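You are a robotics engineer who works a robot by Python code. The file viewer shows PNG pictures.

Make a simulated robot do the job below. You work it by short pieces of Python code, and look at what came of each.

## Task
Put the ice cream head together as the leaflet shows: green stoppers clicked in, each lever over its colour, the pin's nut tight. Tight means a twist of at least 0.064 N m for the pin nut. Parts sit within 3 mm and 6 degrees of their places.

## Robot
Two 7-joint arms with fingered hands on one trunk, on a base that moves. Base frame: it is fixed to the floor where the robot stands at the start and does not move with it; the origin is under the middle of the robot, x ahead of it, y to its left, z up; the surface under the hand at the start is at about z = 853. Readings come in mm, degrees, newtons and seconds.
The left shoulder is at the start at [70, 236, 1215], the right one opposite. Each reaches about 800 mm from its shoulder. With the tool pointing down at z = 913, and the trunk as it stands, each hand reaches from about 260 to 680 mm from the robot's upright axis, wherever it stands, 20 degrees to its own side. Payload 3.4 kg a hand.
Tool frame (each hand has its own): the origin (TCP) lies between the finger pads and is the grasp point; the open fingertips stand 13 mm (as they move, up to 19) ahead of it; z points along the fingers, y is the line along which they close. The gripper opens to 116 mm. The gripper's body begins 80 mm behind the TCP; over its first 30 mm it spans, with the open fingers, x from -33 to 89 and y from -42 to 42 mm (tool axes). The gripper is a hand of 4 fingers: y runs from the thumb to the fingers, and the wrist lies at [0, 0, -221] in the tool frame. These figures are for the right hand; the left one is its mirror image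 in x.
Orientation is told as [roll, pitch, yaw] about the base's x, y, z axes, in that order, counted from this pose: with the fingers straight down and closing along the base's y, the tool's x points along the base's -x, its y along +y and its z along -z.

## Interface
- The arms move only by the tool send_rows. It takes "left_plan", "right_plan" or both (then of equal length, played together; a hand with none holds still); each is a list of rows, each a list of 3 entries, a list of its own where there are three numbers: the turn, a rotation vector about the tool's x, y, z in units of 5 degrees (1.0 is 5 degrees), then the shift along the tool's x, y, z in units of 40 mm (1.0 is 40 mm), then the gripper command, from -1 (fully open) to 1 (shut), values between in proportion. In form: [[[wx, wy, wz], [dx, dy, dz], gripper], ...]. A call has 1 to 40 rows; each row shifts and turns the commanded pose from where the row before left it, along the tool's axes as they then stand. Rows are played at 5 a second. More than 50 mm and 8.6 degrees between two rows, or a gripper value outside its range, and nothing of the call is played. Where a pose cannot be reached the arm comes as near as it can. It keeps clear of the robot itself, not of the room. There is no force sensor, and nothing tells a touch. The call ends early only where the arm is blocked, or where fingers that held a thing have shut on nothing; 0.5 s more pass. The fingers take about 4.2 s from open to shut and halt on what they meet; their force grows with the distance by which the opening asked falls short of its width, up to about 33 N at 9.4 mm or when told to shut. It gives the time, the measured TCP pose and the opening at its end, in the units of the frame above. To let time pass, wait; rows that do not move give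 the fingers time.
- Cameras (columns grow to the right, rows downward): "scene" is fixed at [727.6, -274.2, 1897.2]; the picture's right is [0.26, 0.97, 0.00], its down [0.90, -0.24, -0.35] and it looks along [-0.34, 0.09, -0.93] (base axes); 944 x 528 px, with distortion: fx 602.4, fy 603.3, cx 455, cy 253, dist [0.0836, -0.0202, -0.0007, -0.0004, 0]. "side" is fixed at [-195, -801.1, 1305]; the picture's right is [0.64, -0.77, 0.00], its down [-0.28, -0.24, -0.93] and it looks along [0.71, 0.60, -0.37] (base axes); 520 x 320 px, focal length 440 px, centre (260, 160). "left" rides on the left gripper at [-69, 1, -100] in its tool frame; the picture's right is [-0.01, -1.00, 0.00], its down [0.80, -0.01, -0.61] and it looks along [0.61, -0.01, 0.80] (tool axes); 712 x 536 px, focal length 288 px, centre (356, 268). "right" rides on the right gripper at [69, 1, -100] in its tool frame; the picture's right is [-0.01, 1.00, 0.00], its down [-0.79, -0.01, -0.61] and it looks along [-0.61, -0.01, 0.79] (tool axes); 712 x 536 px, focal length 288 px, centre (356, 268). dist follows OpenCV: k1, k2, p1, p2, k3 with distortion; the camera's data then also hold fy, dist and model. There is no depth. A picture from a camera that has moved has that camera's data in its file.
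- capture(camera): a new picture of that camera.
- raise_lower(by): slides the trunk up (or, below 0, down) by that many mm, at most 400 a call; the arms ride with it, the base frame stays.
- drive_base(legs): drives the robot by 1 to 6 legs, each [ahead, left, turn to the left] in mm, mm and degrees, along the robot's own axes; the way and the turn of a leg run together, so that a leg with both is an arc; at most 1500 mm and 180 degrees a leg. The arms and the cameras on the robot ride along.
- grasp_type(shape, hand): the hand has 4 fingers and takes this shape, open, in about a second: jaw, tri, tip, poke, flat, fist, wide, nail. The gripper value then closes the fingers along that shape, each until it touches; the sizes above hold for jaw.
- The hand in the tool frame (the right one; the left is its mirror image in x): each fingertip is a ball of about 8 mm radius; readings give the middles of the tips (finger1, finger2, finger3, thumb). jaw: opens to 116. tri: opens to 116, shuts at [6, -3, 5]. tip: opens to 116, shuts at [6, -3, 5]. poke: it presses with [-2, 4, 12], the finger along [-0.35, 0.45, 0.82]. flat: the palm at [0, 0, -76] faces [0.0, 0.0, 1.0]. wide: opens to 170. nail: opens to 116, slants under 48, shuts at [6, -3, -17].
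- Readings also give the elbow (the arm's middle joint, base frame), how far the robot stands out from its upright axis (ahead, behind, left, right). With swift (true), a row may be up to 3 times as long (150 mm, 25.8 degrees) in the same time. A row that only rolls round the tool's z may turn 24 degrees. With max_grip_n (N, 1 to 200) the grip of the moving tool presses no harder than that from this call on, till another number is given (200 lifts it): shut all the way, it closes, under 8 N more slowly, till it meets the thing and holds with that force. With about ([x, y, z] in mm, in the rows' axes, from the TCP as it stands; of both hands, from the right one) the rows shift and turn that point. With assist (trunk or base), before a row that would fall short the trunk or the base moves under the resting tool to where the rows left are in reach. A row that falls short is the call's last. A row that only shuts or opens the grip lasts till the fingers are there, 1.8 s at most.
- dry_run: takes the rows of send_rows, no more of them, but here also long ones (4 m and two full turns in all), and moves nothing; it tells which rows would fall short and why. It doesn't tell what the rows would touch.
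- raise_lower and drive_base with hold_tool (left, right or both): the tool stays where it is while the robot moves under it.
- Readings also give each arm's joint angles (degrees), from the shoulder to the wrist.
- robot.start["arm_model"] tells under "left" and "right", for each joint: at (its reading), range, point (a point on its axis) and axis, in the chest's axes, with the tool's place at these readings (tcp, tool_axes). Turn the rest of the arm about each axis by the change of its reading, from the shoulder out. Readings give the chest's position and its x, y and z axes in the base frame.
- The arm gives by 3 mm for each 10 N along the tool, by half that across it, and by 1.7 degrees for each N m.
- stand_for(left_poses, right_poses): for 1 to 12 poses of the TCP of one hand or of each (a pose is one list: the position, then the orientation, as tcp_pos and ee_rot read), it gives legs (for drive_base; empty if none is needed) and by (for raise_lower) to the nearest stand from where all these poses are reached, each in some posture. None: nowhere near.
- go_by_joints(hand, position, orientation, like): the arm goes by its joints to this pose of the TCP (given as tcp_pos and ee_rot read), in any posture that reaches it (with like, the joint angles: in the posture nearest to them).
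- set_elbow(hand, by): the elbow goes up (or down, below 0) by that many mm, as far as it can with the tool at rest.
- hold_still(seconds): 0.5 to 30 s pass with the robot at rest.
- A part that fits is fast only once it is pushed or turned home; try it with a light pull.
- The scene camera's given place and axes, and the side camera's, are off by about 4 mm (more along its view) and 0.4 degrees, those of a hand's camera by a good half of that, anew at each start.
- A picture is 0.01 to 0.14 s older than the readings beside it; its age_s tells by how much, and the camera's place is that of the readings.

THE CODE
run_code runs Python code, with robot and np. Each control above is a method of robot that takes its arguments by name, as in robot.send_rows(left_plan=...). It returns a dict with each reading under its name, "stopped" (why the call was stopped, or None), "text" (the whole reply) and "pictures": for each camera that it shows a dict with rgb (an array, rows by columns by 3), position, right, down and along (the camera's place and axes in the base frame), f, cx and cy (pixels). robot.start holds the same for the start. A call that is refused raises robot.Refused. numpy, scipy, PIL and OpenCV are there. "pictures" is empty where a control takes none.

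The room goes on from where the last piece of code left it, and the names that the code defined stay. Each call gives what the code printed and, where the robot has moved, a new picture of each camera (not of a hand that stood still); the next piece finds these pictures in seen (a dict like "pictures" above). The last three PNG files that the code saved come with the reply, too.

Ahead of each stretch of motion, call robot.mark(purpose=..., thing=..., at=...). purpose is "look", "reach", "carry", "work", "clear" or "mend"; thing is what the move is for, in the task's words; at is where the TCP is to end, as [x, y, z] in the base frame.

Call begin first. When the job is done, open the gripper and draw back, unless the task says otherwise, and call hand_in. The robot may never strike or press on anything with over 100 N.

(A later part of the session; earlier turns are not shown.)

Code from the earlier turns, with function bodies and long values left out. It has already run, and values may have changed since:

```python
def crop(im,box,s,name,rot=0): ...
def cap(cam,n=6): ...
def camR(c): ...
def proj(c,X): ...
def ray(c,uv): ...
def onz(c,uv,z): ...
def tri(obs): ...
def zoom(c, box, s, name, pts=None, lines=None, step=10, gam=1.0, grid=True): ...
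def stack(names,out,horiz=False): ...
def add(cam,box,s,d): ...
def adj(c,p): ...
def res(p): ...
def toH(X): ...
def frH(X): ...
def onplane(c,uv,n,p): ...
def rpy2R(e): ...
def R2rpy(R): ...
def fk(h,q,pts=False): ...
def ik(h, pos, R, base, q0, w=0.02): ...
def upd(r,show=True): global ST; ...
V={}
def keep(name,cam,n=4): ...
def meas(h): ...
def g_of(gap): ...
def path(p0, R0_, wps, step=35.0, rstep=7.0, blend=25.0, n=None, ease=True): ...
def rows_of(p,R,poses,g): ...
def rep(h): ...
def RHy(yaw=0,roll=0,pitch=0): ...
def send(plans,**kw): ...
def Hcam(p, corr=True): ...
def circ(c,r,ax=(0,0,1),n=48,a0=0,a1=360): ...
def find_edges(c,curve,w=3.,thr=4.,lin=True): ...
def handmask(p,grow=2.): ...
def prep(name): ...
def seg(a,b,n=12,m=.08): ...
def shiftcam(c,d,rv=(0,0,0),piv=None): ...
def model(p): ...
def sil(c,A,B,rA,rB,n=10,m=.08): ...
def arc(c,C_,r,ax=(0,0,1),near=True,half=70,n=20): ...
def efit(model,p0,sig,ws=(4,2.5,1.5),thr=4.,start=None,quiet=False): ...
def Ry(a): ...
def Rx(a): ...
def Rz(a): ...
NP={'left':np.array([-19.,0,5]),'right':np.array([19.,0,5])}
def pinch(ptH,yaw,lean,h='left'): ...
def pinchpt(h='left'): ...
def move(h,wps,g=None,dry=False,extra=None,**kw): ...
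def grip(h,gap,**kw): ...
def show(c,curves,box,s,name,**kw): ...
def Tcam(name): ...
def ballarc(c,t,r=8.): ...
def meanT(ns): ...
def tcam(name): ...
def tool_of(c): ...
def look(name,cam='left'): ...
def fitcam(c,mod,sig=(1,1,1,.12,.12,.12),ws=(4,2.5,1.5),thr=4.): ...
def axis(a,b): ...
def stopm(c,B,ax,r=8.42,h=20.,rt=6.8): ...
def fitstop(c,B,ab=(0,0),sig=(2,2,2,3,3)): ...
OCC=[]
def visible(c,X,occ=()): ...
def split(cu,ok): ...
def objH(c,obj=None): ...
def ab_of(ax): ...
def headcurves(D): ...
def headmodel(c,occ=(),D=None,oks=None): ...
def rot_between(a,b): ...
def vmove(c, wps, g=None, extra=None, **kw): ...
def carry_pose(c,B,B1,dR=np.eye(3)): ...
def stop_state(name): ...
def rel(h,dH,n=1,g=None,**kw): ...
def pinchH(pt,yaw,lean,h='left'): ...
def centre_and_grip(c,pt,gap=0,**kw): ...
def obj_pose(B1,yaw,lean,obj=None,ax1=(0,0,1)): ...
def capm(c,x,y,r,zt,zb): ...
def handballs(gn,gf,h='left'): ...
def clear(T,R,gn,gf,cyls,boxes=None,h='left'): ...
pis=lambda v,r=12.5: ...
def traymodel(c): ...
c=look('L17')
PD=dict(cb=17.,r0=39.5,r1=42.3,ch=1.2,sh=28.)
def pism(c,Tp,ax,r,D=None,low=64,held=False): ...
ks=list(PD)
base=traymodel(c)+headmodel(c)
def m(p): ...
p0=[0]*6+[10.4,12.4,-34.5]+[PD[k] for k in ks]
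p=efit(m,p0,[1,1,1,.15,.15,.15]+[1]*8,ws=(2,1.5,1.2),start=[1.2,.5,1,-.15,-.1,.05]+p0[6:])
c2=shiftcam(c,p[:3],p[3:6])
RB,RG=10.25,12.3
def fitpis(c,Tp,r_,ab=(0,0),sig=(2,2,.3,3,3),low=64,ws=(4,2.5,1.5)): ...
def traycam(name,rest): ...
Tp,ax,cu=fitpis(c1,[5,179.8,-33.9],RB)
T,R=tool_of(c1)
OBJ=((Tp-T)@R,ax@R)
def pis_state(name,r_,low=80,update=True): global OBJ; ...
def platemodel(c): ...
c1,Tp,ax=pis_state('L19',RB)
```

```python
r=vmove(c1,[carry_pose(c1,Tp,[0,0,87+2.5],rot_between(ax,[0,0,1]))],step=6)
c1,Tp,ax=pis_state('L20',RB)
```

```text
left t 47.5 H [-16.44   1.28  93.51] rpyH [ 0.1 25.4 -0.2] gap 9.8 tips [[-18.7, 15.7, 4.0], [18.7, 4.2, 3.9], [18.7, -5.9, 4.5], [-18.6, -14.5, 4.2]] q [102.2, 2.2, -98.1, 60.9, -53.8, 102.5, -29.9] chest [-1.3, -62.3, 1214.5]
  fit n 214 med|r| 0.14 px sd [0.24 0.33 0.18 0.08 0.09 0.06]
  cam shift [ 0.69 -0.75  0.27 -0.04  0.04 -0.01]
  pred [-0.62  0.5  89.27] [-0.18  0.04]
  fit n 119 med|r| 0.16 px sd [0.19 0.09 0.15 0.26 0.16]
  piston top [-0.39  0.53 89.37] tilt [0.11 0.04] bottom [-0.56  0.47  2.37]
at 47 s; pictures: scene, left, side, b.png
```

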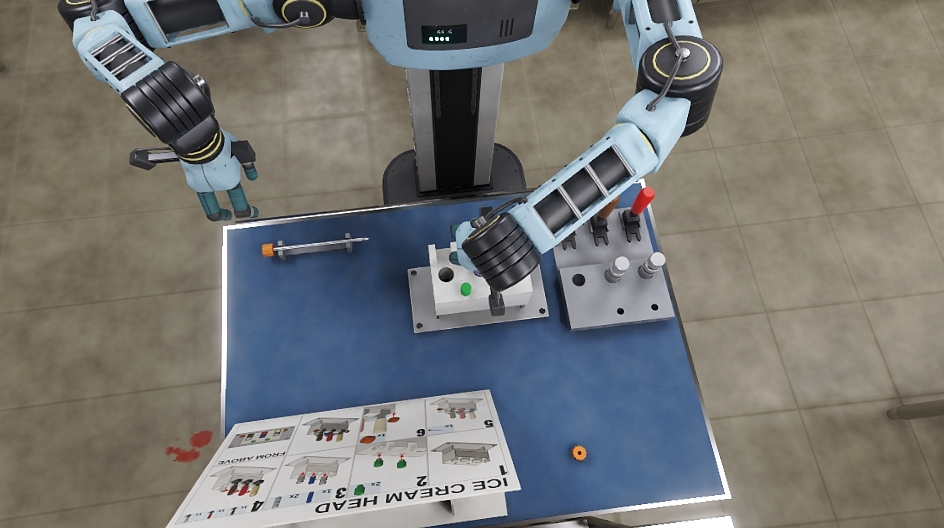

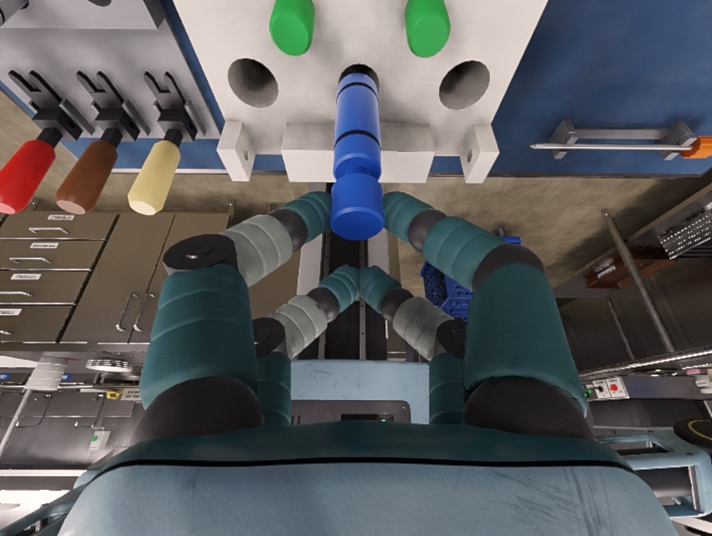

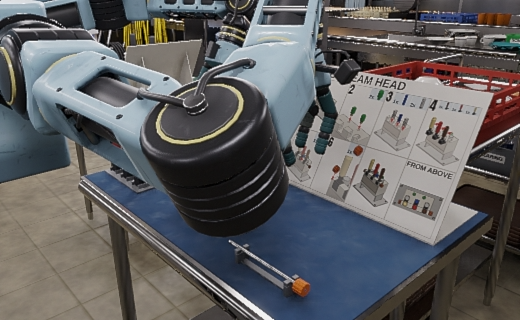

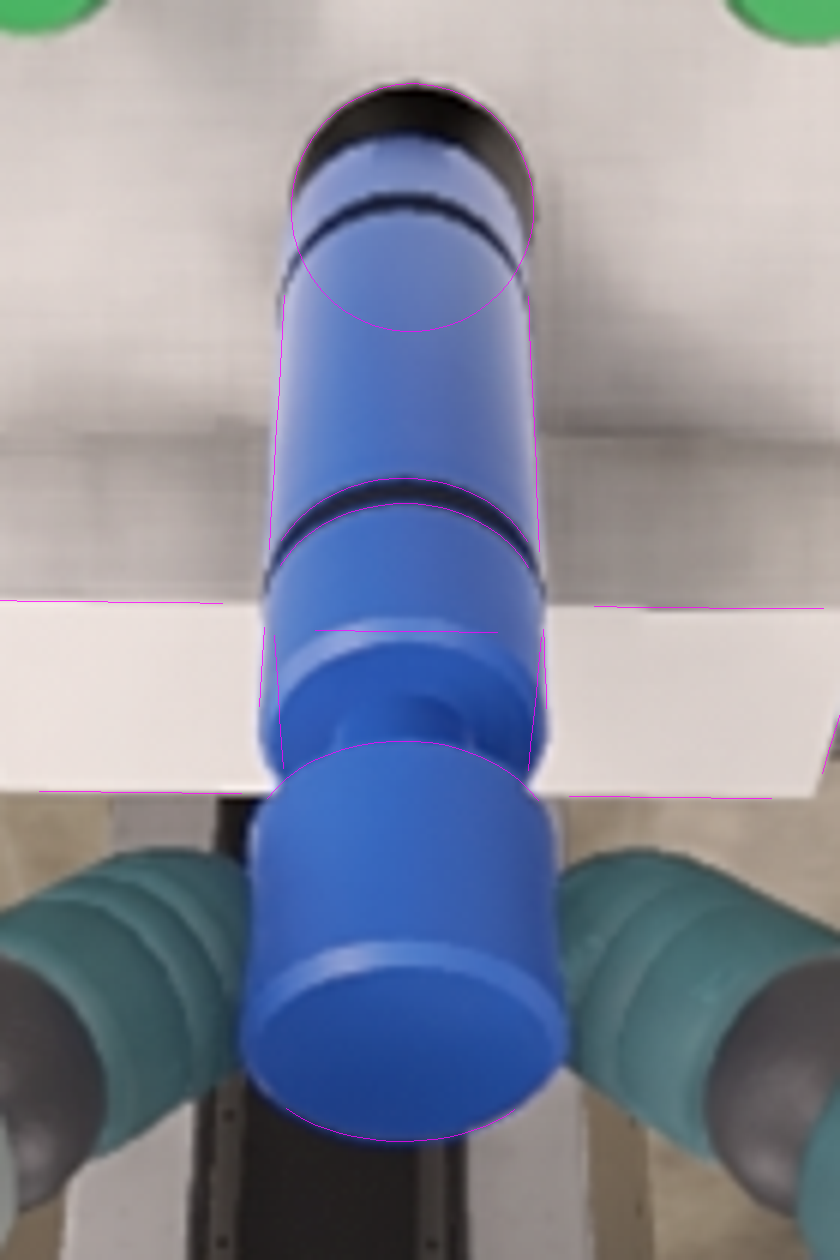

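```python
r=vmove(c1,[carry_pose(c1,Tp,[0.1,0,87.5]),carry_pose(c1,Tp,[0.1,0,76])],step=5,blend=1)
c1,Tp,ax=pis_state('L21',RB,low=70)
if Tp[2]<78 and np.abs(ab_of(ax)).max()<1.5:
    robot.mark(purpose='work',thing='blue piston',at=pinch([0,0,19],0,25)[0].tolist())
    r=vmove(c1,[carry_pose(c1,Tp,[0,0,30])],step=10)
    c1,Tp,ax=pis_state('L22',RB,low=44,update=False)
```

```text
left t 48.7 H [-15.71   1.08  80.21] rpyH [-0.1 25.6 -0.2] gap 9.8 tips [[-18.7, 15.7, 4.0], [18.7, 4.2, 3.9], [18.7, -5.9, 4.5], [-18.6, -14.5, 4.2]] q [101.0, 2.4, -98.7, 61.3, -54.6, 101.3, -30.3] chest [-1.2, -62.3, 1214.5]
  fit n 205 med|r| 0.15 px sd [0.22 0.3  0.17 0.07 0.09 0.06]
  cam shift [-0.62 -0.43 -0.28 -0.03  0.02  0.02]
  pred [ 0.39  0.82 76.39] [0.22 0.1 ]
  fit n 119 med|r| 0.21 px sd [0.19 0.1  0.15 0.26 0.17]
  piston top [ 0.54  0.99 76.44] tilt [0.54 0.93] bottom [ -0.28  -0.43 -10.54]
left t 50.4 H [-15.09   0.97  33.91] rpyH [-0.  25.6 -0.2] gap 9.8 tips [[-18.7, 15.7, 4.0], [18.7, 4.2, 3.9], [18.7, -5.9, 4.5], [-18.6, -14.5, 4.2]] q [97.4, 1.9, -102.5, 61.5, -56.0, 96.4, -32.0] chest [-1.2, -62.2, 1215.0]
  fit n 183 med|r| 0.18 px sd [0.11 0.21 0.1  0.06 0.06 0.05]
  cam shift [ 0.03  1.24  1.02 -0.06 -0.1  -0.  ]
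  pred [ 0.58  0.45 29.87] [0.56 0.81]
  fit n 52 med|r| 0.18 px sd [0.19 0.11 0.15 0.72 0.45]
  piston top [ 0.92  0.49 29.92] tilt [2.2  1.75] bottom [ -2.41  -2.16 -56.98]
at 50 s; pictures: scene, left, side, b.png
```

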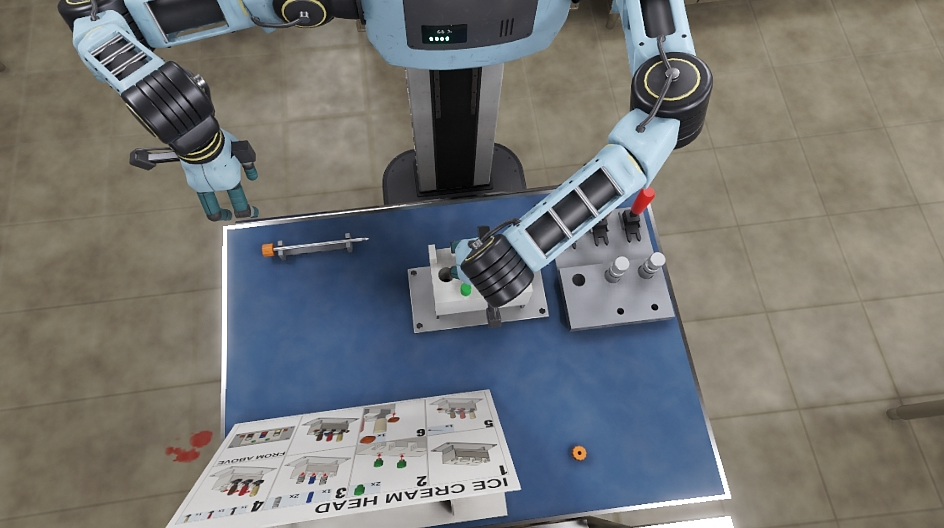

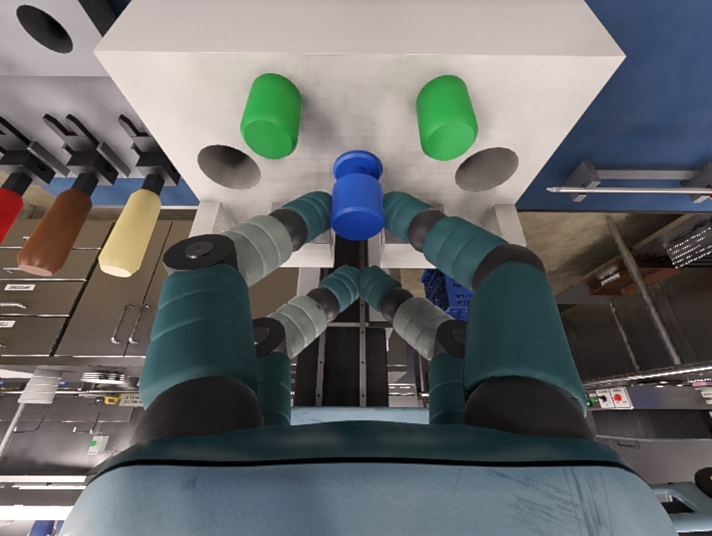

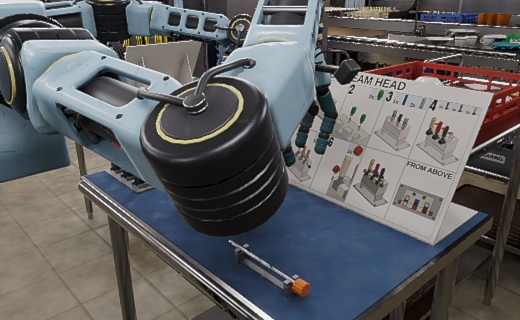

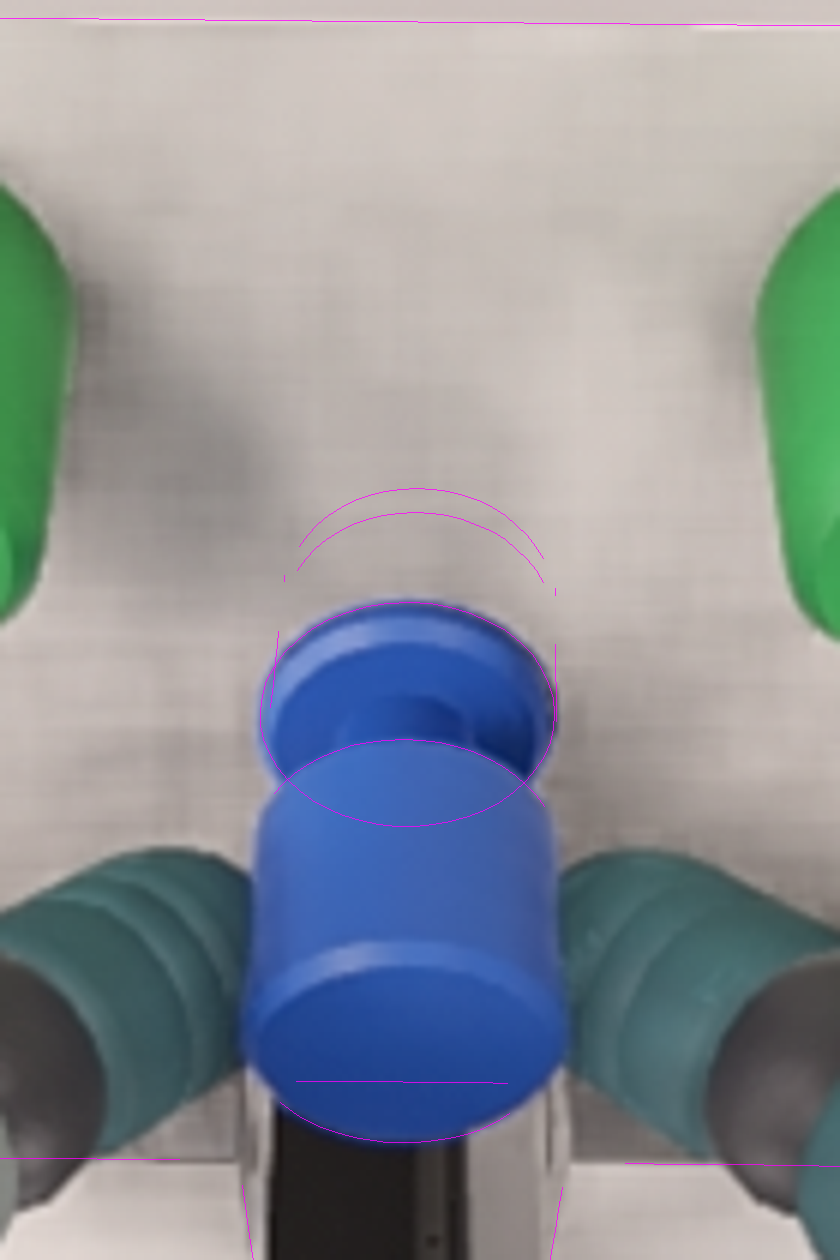

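```python
r=rel('left',[-.3,-.2,-6.5],2)
def seated(c,v,r_,z0=26.5,held=True):
    m=lambda p:[(c,x) for x in [arc(c,[p[0],p[1],p[2]-PD['cb']],r_,half=60),arc(c,p[:3],r_-1,near=False,half=55)]+([] if held else sil(c,p[:3]-[0,0,17],p[:3]-[0,0,2],r_,r_))]
    q=efit(m,[0,v,z0],[.2,.4,4],ws=(5,3,1.5),quiet=True); print('  seated top',q); return q
c=look('L23'); c1=fitcam(c,lambda c:headmodel(c,[pis(0,11)]),ws=(6,3,1.5)); print(objH(c1)[0]); q=seated(c1,0,RB)
zoom(c1,(290,120,430,260),6,'b.png',grid=False)
```

```text
left t 51.4 H [-15.6    0.29  29.01] rpyH [-0.  25.5 -0.2] gap 10.1 tips [[-18.7, 15.7, 4.0], [18.7, 4.2, 3.9], [18.7, -5.9, 4.5], [-18.6, -14.5, 4.2]] q [96.9, 1.8, -102.8, 61.5, -56.4, 95.9, -32.1] chest [-2.4, -62.2, 1214.7]
  fit n 174 med|r| 0.18 px sd [0.1  0.21 0.1  0.06 0.06 0.05]
  cam shift [-1.32 -0.3   0.68 -0.14 -0.17 -0.09]
[-0.05  0.38 25.2 ]
  seated top [ 0.14  0.33 26.07]
at 51 s; pictures: scene, left, side, b.png
```

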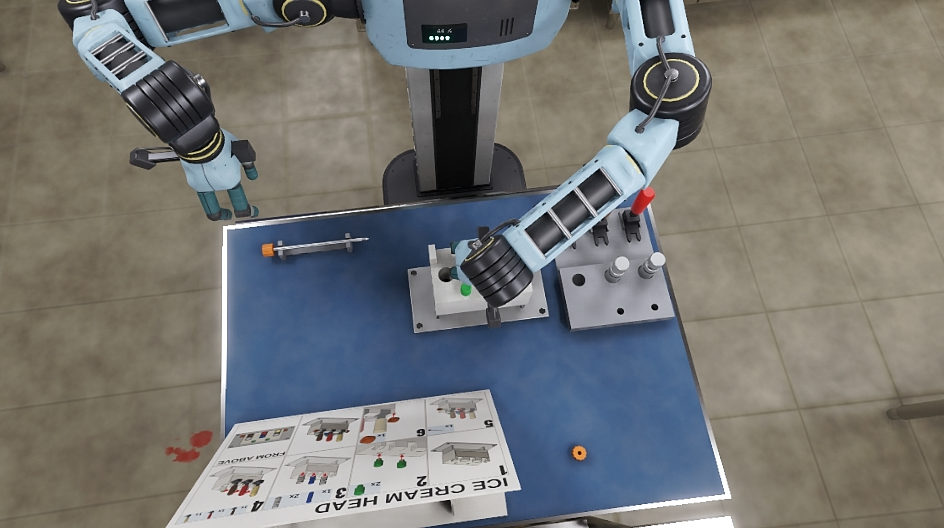

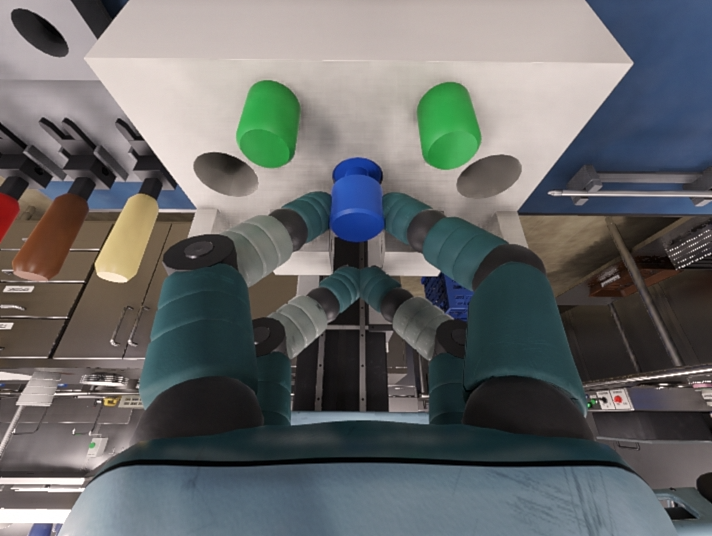

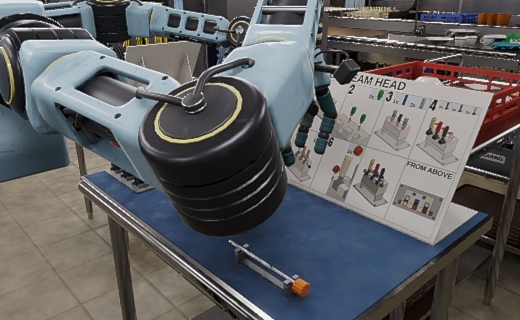

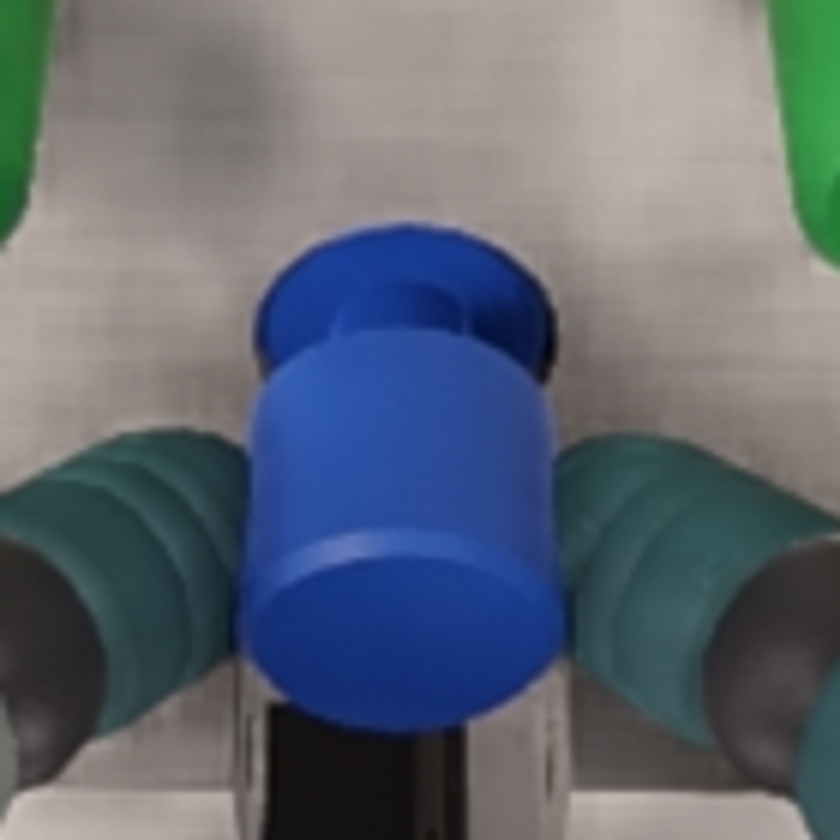

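```python
OCC.append(([0,0,0],[0,0,26],10.5))
def leave_and_reach(name,thing0,thing1,v1,vs,r_):
    robot.mark(purpose='clear',thing=thing0,at=pinch([0,vs,55],0,25)[0].tolist())
    grip('left',35)
    c=look(name); c1=fitcam(c,headmodel,ws=(6,3,1.5)); seated(c1,vs,r_,held=False)
    robot.mark(purpose='reach',thing=thing1,at=pinch([5,v1,-42],0,25)[0].tolist())
    T,R=tool_of(c1)
    vmove(c1,[(T+[0,0,32],R),pinchH([5,v1-50,48],0,25),pinchH([5,v1,0],0,25),pinchH([5,v1-.3,-42],0,25)],step=32)
leave_and_reach('L24','blue piston','grey piston',239.8,0,RB)
c1=traycam('L25',[239.8,299.8]); T,R=tool_of(c1); print('pinch',T+R@NP['left'])
assert np.linalg.norm(T+R@NP['left']-[5,239.8,-42])<4
r=centre_and_grip(c1,[5,239.5,-42])
c1=traycam('L26',[299.8]); Tp,ax,cu=fitpis(c1,[5,239.8,-33.9],RG)
T,R=tool_of(c1); OBJ=((Tp-T)@R,ax@R); print(OBJ,T+R@NP['left'])
```

```text
left t 53.0 H [-16.46  -0.03  30.01] rpyH [ 0.  25.8 -0.1] gap 39.4 tips [[-19.2, 26.0, 5.7], [18.7, 31.5, 4.2], [19.7, -28.0, 4.6], [-19.5, -25.8, 4.1]] q [96.8, 1.7, -102.7, 61.2, -56.1, 96.3, -32.2] chest [-4.1, -63.1, 1214.5]
  fit n 191 med|r| 0.19 px sd [0.1  0.2  0.1  0.06 0.06 0.05]
  cam shift [ 1.57  0.09  0.42 -0.03 -0.11 -0.03]
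  seated top [ 0.06  0.39 26.43]
left t 56.5 H [ -7.94 239.85 -33.99] rpyH [-0.  25.1 -0. ] gap 36.8 tips [[-19.2, 26.0, 5.7], [19.1, 25.8, 5.2], [18.6, -25.9, 3.9], [-19.5, -25.8, 4.1]] q [95.5, 40.6, -110.0, 85.0, -67.4, 92.6, -48.9] chest [-2.5, -61.1, 1214.8]
  fit n 277 med|r| 0.18 px sd [0.13 0.13 0.12 0.04 0.07 0.03]
  cam shift [ 0.84  0.34  0.98  0.03  0.   -0.  ]
pinch [  5.36 240.69 -45.41]
left t 59.4 H [-10.16 239.14 -29.59] rpyH [ 0.2 24.9  0.2] gap 11.6 tips [[-19.3, 17.6, 5.4], [18.9, 4.7, 3.6], [19.5, -4.9, 3.7], [-18.5, -15.1, 2.5]] q [95.8, 40.4, -109.8, 85.2, -67.3, 92.9, -48.3] chest [-2.4, -60.9, 1214.8]
  fit n 149 med|r| 0.17 px sd [0.16 0.25 0.14 0.07 0.09 0.05]
  cam shift [-0.11 -0.43 -0.49 -0.05  0.01  0.01]
  fit n 113 med|r| 0.16 px sd [0.2  0.09 0.17 0.25 0.17]
  piston top [  7.62 239.39 -33.68] tilt [1.81 0.68] bottom [   4.87  238.37 -120.63]
(array([-17.6 ,   1.48,  -3.8 ]), array([ 0.39,  0.01, -0.92])) [  5.17 238.74 -42.25]
at 59 s; pictures: scene, left, side
```

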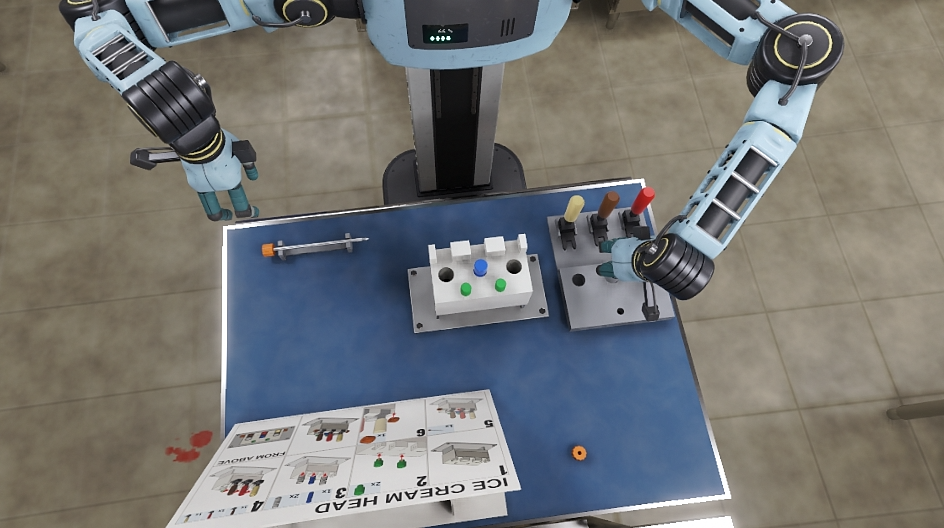

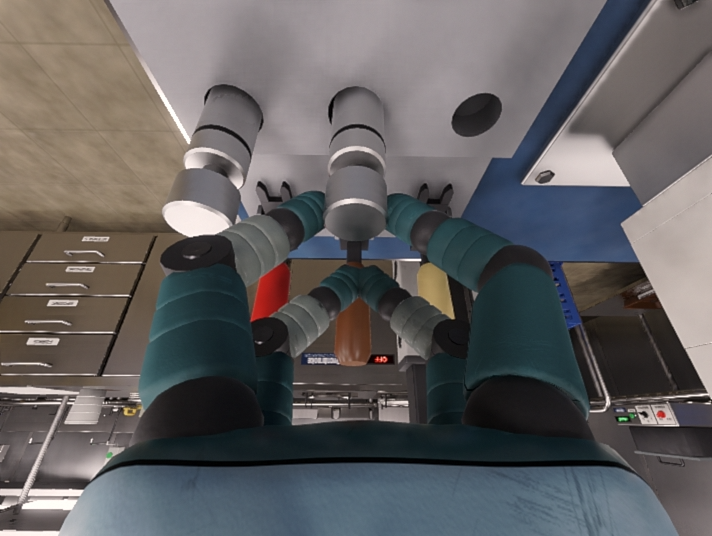

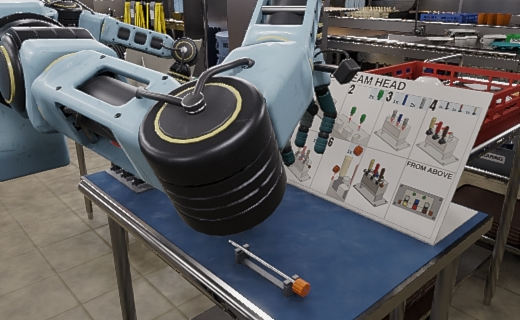

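```python
robot.mark(purpose='carry',thing='grey piston',at=pinch([0,-55,18],0,25)[0].tolist())
r=vmove(c1,[(T+35*ax,R),obj_pose([3,170,118],0,25),obj_pose([0,20,128],3,25),obj_pose([0,-52,126],3,25),obj_pose([0,-55,87+8],3,25)],step=30,blend=15)
c1,Tp,ax=pis_state('L27',RG)
```

```text
left t 64.6 H [-18.95 -55.58  99.01] rpyH [ 0.6 23.   3.1] gap 11.6 tips [[-19.3, 17.6, 5.4], [18.9, 4.7, 3.6], [19.5, -4.9, 3.7], [-17.2, -14.8, 3.2]] q [103.5, -9.4, -99.0, 49.4, -52.7, 101.6, -26.9] chest [-1.8, -61.4, 1211.6]
  fit n 167 med|r| 0.12 px sd [0.27 0.3  0.24 0.08 0.09 0.06]
  cam shift [ 1.07 -0.75  0.74 -0.06 -0.05 -0.04]
  pred [ -1.08 -55.11  95.13] [-0.26  0.19]
  fit n 119 med|r| 0.15 px sd [0.15 0.09 0.14 0.22 0.14]
  piston top [ -1.09 -55.03  95.26] tilt [-0.84  1.38] bottom [  0.19 -57.13   8.3 ]
at 65 s; pictures: scene, left, side, b.png
```

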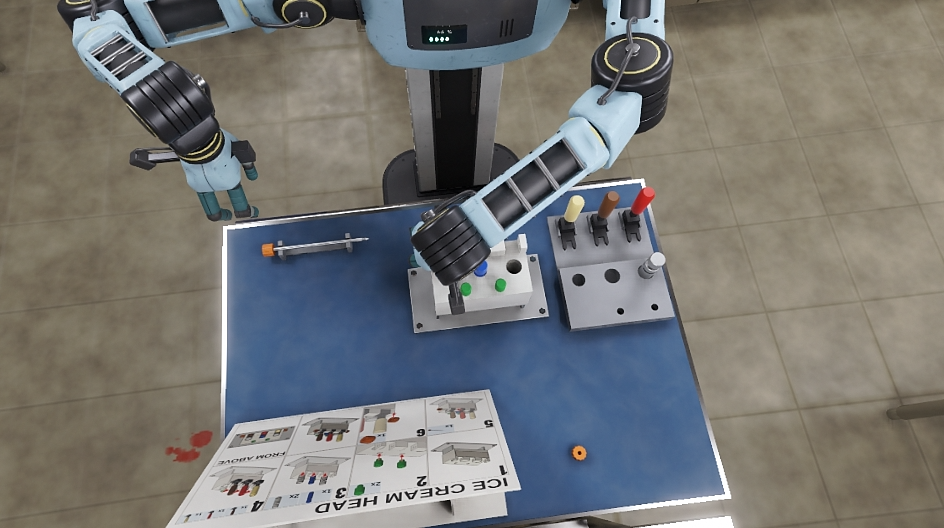

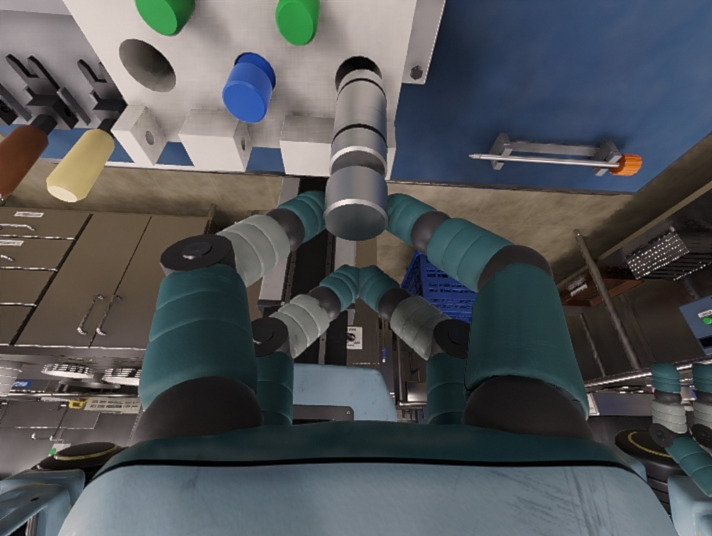

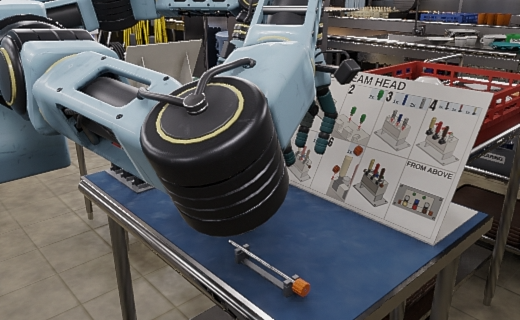

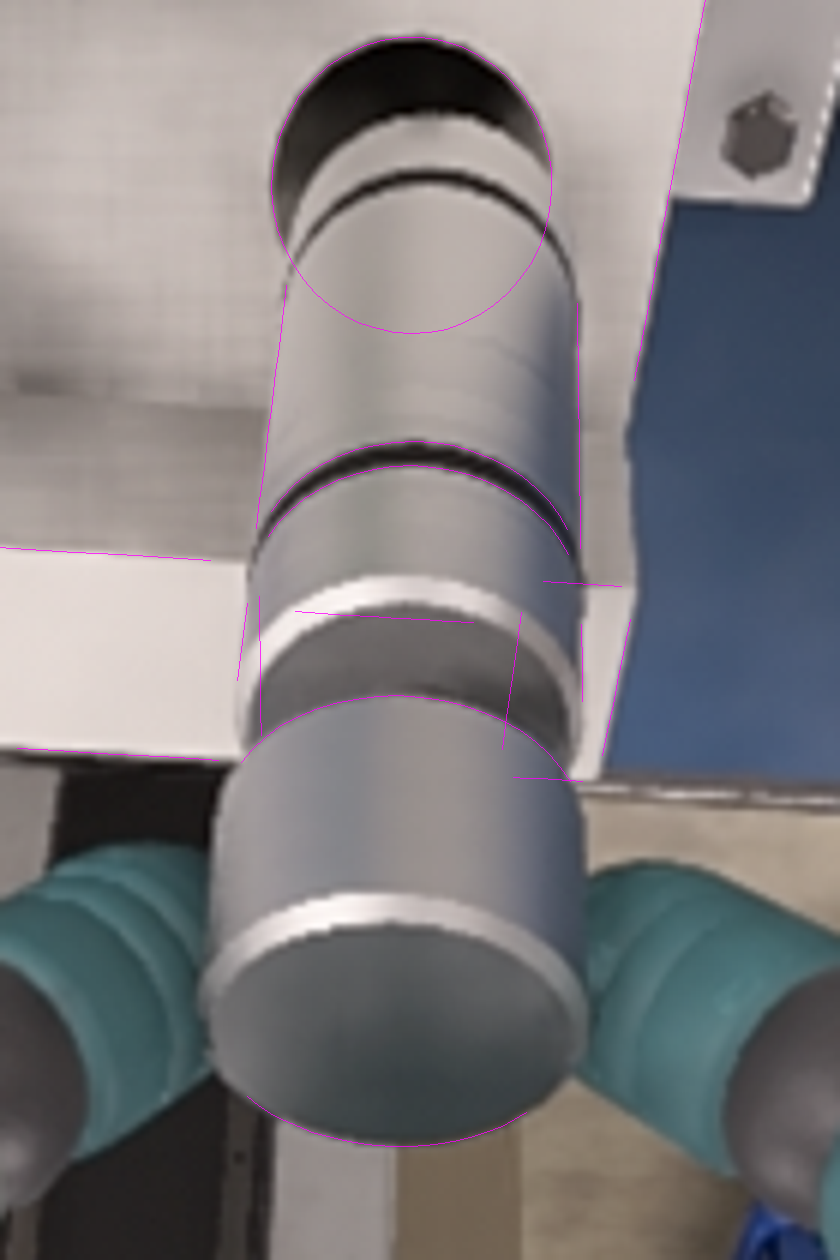

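```python
def insert_piston(c1,Tp,ax,v,r_,tag):
    dR=rot_between(ax,[0,0,1])
    vmove(c1,[carry_pose(c1,Tp,[0,v,89.5],dR)],step=6)
    c1,Tp,ax=pis_state(tag+'a',r_)
    b=Tp-87*ax; assert np.hypot(b[0],b[1]-v)<1.6
    d=np.array([0,v,0])-[b[0],b[1],0]
    vmove(c1,[carry_pose(c1,Tp,[Tp[0]+.8*d[0],Tp[1]+.8*d[1],87.5]),carry_pose(c1,Tp,[Tp[0]+.8*d[0],Tp[1]+.8*d[1],76])],step=6,blend=1)
    c1,Tp,ax=pis_state(tag+'b',r_,low=70)
    assert Tp[2]<78 and np.abs(ab_of(ax)).max()<1.8
    robot.mark(purpose='work',thing='grey piston',at=pinch([0,v,18],0,25)[0].tolist())
    vmove(c1,[carry_pose(c1,Tp,[-.2,v,23.8])],step=10)
    c=look(tag+'c'); c1=fitcam(c,lambda c:headmodel(c,[pis(v,13)]),ws=(6,3,1.5)); print(objH(c1)[0]); q=seated(c1,v,r_)
    zoom(c1,(290,120,430,260),6,'b.png',grid=False)
    return c1
c1=insert_piston(c1,Tp,ax,-55,RG,'L28')
```

```text
left t 65.6 H [-16.66 -56.08  94.81] rpyH [ 2.5 23.9  3.9] gap 11.6 tips [[-18.6, 16.8, 4.7], [18.9, 4.7, 3.6], [19.5, -4.9, 3.7], [-17.2, -14.8, 3.2]] q [102.6, -11.9, -99.8, 45.0, -52.8, 103.9, -28.2] chest [-1.7, -61.5, 1211.6]
  fit n 149 med|r| 0.13 px sd [0.31 0.32 0.24 0.08 0.09 0.08]
  cam shift [ 0.85 -0.25  0.48  0.01 -0.03 -0.01]
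  pred [  1.18 -54.63  90.9 ] [ 0.19 -0.22]
  fit n 119 med|r| 0.15 px sd [0.16 0.09 0.14 0.22 0.14]
  piston top [  1.23 -54.92  90.93] tilt [ 0.21 -0.59] bottom [  0.91 -54.02   3.93]
left t 66.7 H [-16.39 -58.06  80.31] rpyH [ 2.5 23.8  3.8] gap 11.6 tips [[-18.6, 16.8, 4.7], [18.9, 4.7, 3.6], [19.5, -4.9, 3.7], [-17.2, -14.8, 3.2]] q [101.3, -11.7, -100.4, 46.1, -53.6, 102.2, -28.0] chest [-1.7, -61.6, 1211.6]
  fit n 141 med|r| 0.15 px sd [0.3  0.29 0.23 0.08 0.09 0.08]
  cam shift [ 0.93 -0.49 -0.17 -0.06 -0.02 -0.07]
  pred [ -0.14 -56.34  76.14] [ 0.12 -0.61]
  fit n 116 med|r| 0.14 px sd [0.16 0.09 0.14 0.22 0.16]
  piston top [ -0.11 -56.44  76.15] tilt [ 0.16 -0.78] bottom [ -0.36 -55.26 -10.84]
left t 68.5 H [-17.49 -55.89  30.01] rpyH [ 2.4 23.8  3.9] gap 11.7 tips [[-18.6, 16.8, 4.7], [18.9, 4.7, 3.6], [19.5, -4.9, 3.7], [-17.2, -14.8, 3.2]] q [96.3, -10.8, -102.9, 48.5, -56.2, 97.1, -28.6] chest [-1.7, -61.6, 1211.7]
  fit n 139 med|r| 0.20 px sd [0.12 0.19 0.18 0.06 0.08 0.05]
  cam shift [ 0.74 -0.2   1.46 -0.01 -0.08 -0.06]
[ -0.95 -55.    25.54]
  seated top [ -0.21 -54.9   26.45]
at 68 s; pictures: scene, left, side, b.png
```

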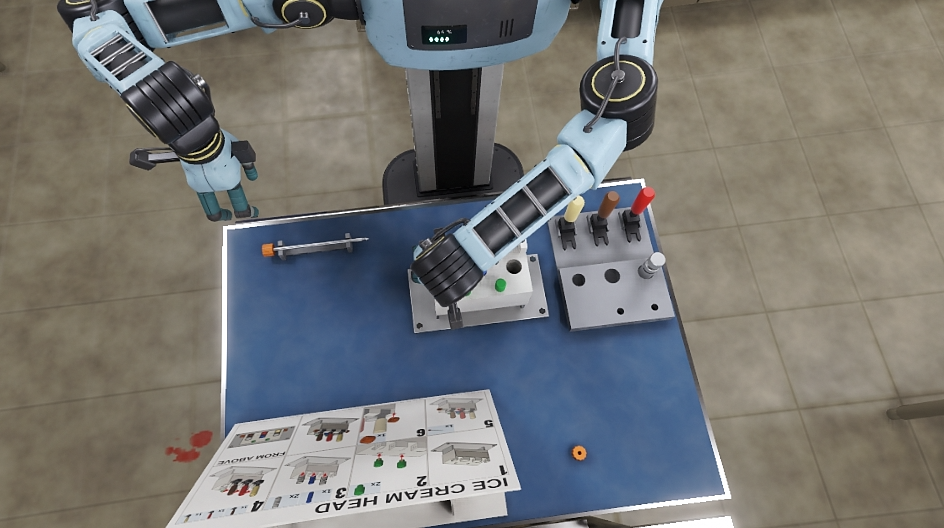

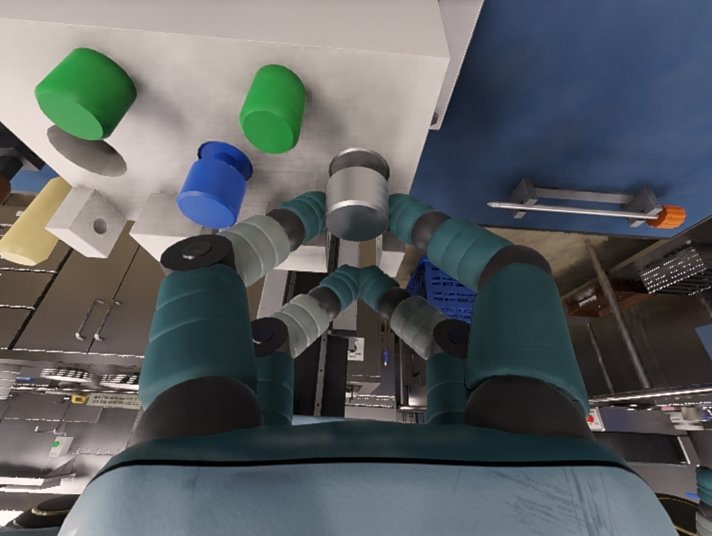

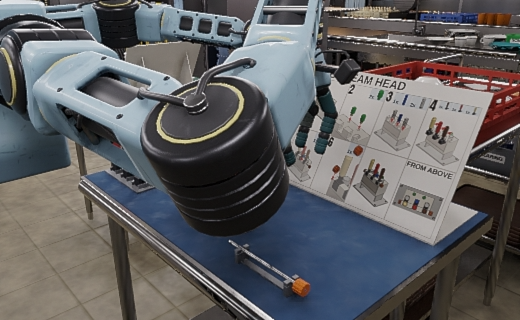

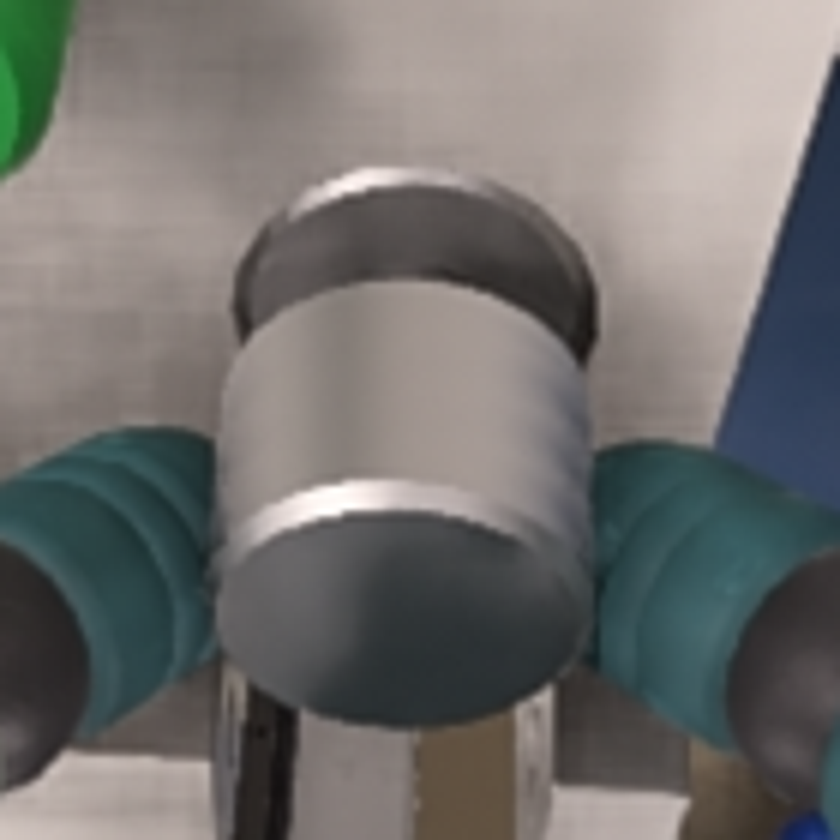

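```python
OCC.append(([0,-55,0],[0,-55,26],12.5))
leave_and_reach('L29','grey piston','second grey piston',299.8,-55,RG)
_tm=traymodel
def traymodel(c): return _tm(c)+[circ([5,179.8,-102.4],11.5),circ([5,239.8,-102.4],13.5)]
c1=traycam('L30',[299.8]); T,R=tool_of(c1); print('pinch',T+R@NP['left'])
assert np.linalg.norm(T+R@NP['left']-[5,299.8,-42])<5
r=centre_and_grip(c1,[5.6,299.7,-42])
c1=traycam('L31',[]); Tp,ax,cu=fitpis(c1,[5,299.8,-33.9],RG)
T,R=tool_of(c1); OBJ=((Tp-T)@R,ax@R); print(OBJ,T+R@NP['left'])
assert np.abs(ab_of(ax)).max()<3.5
robot.mark(purpose='carry',thing='second grey piston',at=pinch([0,55,18],0,25)[0].tolist())
r=vmove(c1,[(T+35*ax,R),obj_pose([3,220,112],0,25),obj_pose([0,62,120],0,25),obj_pose([0,55,87+7],0,25)],step=30,blend=20)
c1,Tp,ax=pis_state('L32',RG)
```

```text
left t 70.1 H [-18.98 -56.8   30.01] rpyH [ 2.7 24.   3.9] gap 35.5 tips [[-18.5, 24.5, 5.5], [18.7, 26.1, 3.4], [19.0, -26.6, 5.1], [-17.8, -25.2, 4.7]] q [96.2, -11.2, -103.0, 47.7, -56.2, 97.5, -28.7] chest [-2.2, -62.8, 1214.4]
  fit n 139 med|r| 0.23 px sd [0.13 0.19 0.18 0.06 0.08 0.06]
  cam shift [ 0.72  0.04  0.37 -0.05 -0.1   0.03]
  seated top [  0.06 -54.66  26.19]
left t 75.2 H [ -9.97 298.92 -30.69] rpyH [-0.3 25.2  0.1] gap 34.4 tips [[-18.5, 24.5, 5.5], [19.0, 26.2, 5.1], [18.6, -26.1, 4.3], [-17.8, -25.2, 4.7]] q [97.5, 47.6, -112.6, 84.7, -68.7, 94.1, -56.1] chest [-2.0, -61.3, 1214.8]
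  fit n 252 med|r| 0.18 px sd [0.19 0.15 0.15 0.04 0.09 0.06]
  cam shift [-0.08 -0.16  0.22 -0.03 -0.1  -0.05]
pinch [  4.55 299.75 -45.01]
left t 77.4 H [ -9.61 298.46 -29.19] rpyH [-0.3 25.2  0.1] gap 12.8 tips [[-18.6, 20.3, 3.9], [18.6, 5.6, 4.0], [19.2, -3.9, 2.4], [-18.1, -12.9, 3.2]] q [97.7, 47.4, -112.5, 84.7, -68.5, 94.4, -55.8] chest [-1.9, -61.0, 1214.7]
  fit n 118 med|r| 0.19 px sd [0.29 0.26 0.24 0.08 0.11 0.08]
  cam shift [ 0.44 -0.68  0.21  0.02 -0.09  0.  ]
  fit n 112 med|r| 0.15 px sd [0.2  0.09 0.17 0.25 0.16]
  piston top [  6.15 300.91 -33.96] tilt [0.31 1.78] bottom [   5.68  298.21 -120.92]
(array([-16.17,   3.23,  -3.04]), array([ 0.42,  0.03, -0.91])) [  5.3  298.46 -42.43]
left t 81.9 H [-15.49  54.    99.21] rpyH [ 1.6 24.8  0.9] gap 12.8 tips [[-18.6, 20.3, 3.9], [18.6, 5.6, 4.0], [19.2, -3.9, 2.4], [-18.3, -14.6, 2.9]] q [105.7, 11.9, -101.4, 71.2, -52.5, 101.7, -30.4] chest [-1.5, -61.6, 1213.8]
  fit n 119 med|r| 0.13 px sd [0.27 0.31 0.25 0.08 0.09 0.06]
  cam shift [ 1.38 -0.    0.42 -0.1  -0.02 -0.06]
  pred [-0.58 56.41 94.85] [-0.    0.16]
  fit n 113 med|r| 0.15 px sd [0.17 0.09 0.14 0.25 0.14]
  piston top [-0.47 56.27 94.99] tilt [0.42 0.59] bottom [-1.11 55.38  8.  ]
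at 82 s; pictures: scene, left, side, b.png
```

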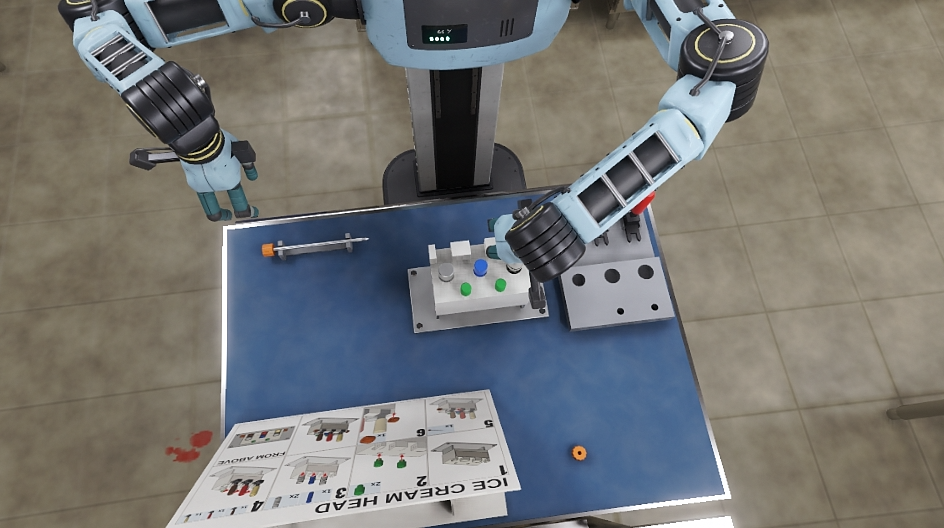

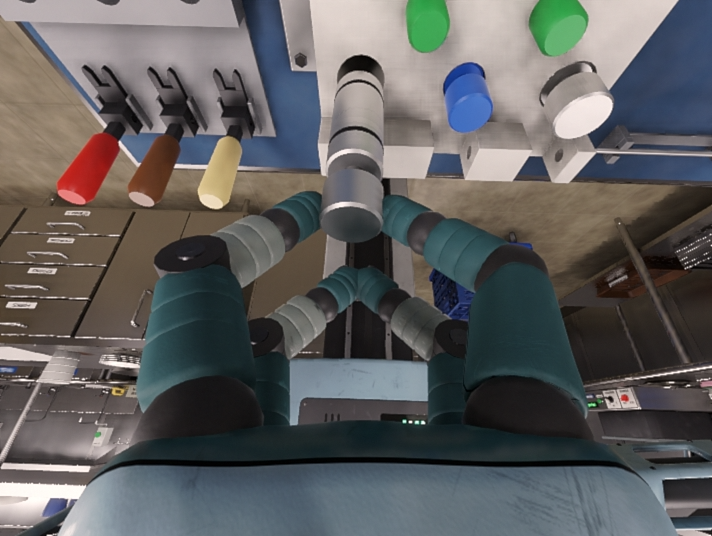

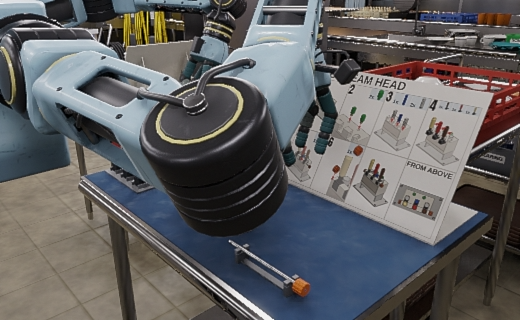

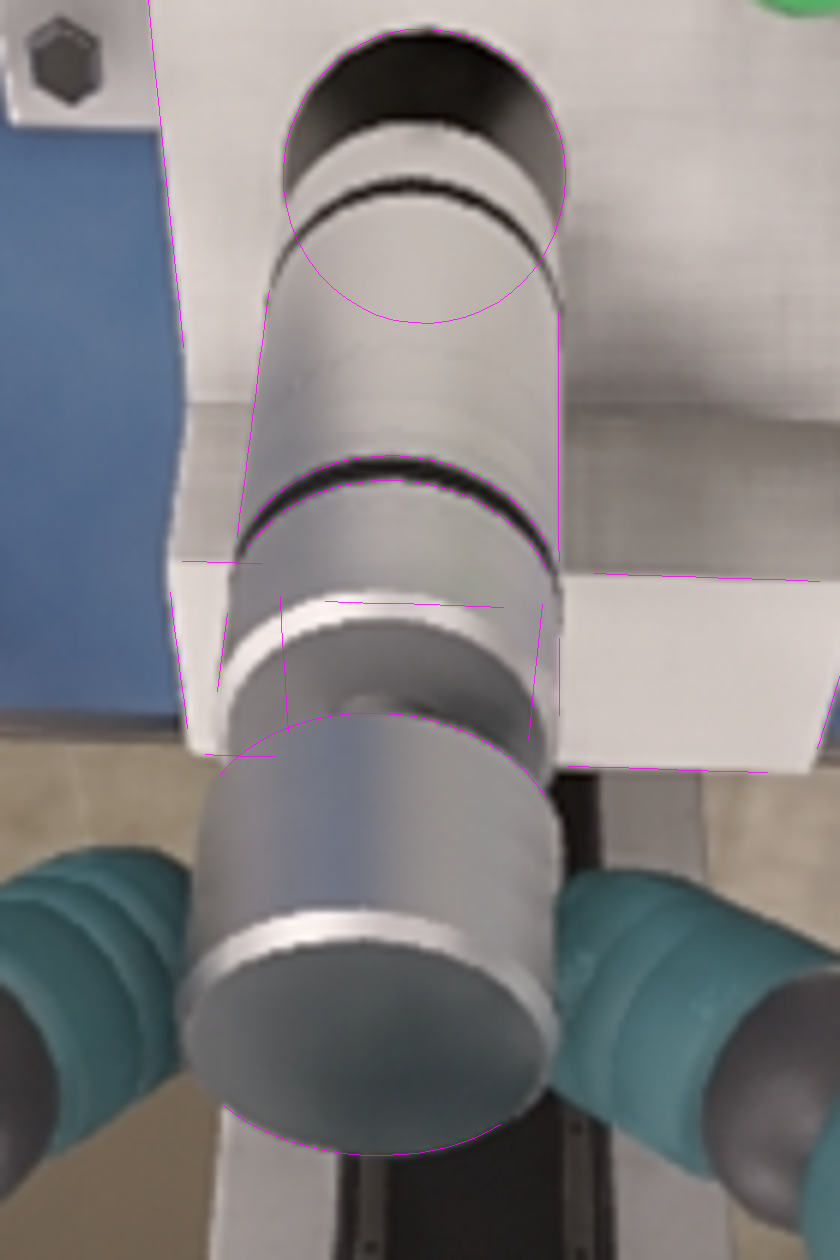

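```python
dR=rot_between(ax,axis(.1,.15))
r=vmove(c1,[carry_pose(c1,Tp,[-.1,55.3,89],dR),carry_pose(c1,Tp,[-.1,55.3,77],dR)],step=6,blend=1)
c1,Tp,ax=pis_state('L33b',RG,low=70)
assert Tp[2]<79 and np.abs(ab_of(ax)).max()<1.8
robot.mark(purpose='work',thing='second grey piston',at=pinch([0,55,18],0,25)[0].tolist())
vmove(c1,[carry_pose(c1,Tp,[-.2,55,23.8])],step=10)
c=look('L33c'); c1=fitcam(c,lambda c:headmodel(c,[pis(55,13)]),ws=(6,3,1.5)); print(objH(c1)[0]); q=seated(c1,55,RG)
OCC.append(([0,55,0],[0,55,26],12.5))
zoom(V['L32'],(50,55,280,215),6.5,'a.png',gam=.55)
zoom(V['L30'],(330,165,560,375),6,'b.png',gam=.55)
zoom(V['L33b'],(40,60,280,235),6.2,'c.png',gam=.55)
```

```text
left t 83.2 H [-15.63  53.58  80.91] rpyH [ 2.2 24.3  0.9] gap 12.8 tips [[-18.6, 20.3, 3.9], [18.6, 5.6, 4.0], [19.2, -3.9, 2.4], [-18.3, -14.6, 2.9]] q [104.2, 11.8, -102.4, 71.9, -54.1, 99.8, -30.3] chest [-1.5, -61.7, 1213.8]
  fit n 91 med|r| 0.11 px sd [0.31 0.3  0.24 0.08 0.09 0.08]
  cam shift [ 0.6   0.21  0.84 -0.02  0.01  0.01]
  pred [-0.08 55.75 76.26] [-0.02  0.18]
  fit n 111 med|r| 0.18 px sd [0.17 0.1  0.14 0.25 0.16]
  piston top [ 0.01 55.79 76.36] tilt [0.08 0.42] bottom [ -0.11  55.15 -10.64]
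left t 85.0 H [-14.35  53.05  29.11] rpyH [ 2.2 24.4  0.9] gap 12.8 tips [[-18.6, 20.3, 3.9], [18.6, 5.6, 4.0], [19.2, -3.9, 2.4], [-18.3, -14.6, 2.9]] q [100.0, 11.3, -105.8, 72.2, -56.6, 94.4, -31.8] chest [-2.2, -62.1, 1215.0]
  fit n 93 med|r| 0.21 px sd [0.13 0.21 0.23 0.06 0.09 0.06]
  cam shift [ 0.08 -0.07  0.33  0.01  0.02 -0.04]
[ 0.49 55.2  25.99]
  seated top [ 0.27 55.14 26.03]
at 85 s; pictures: scene, left, side, a.png, b.png, c.png
```

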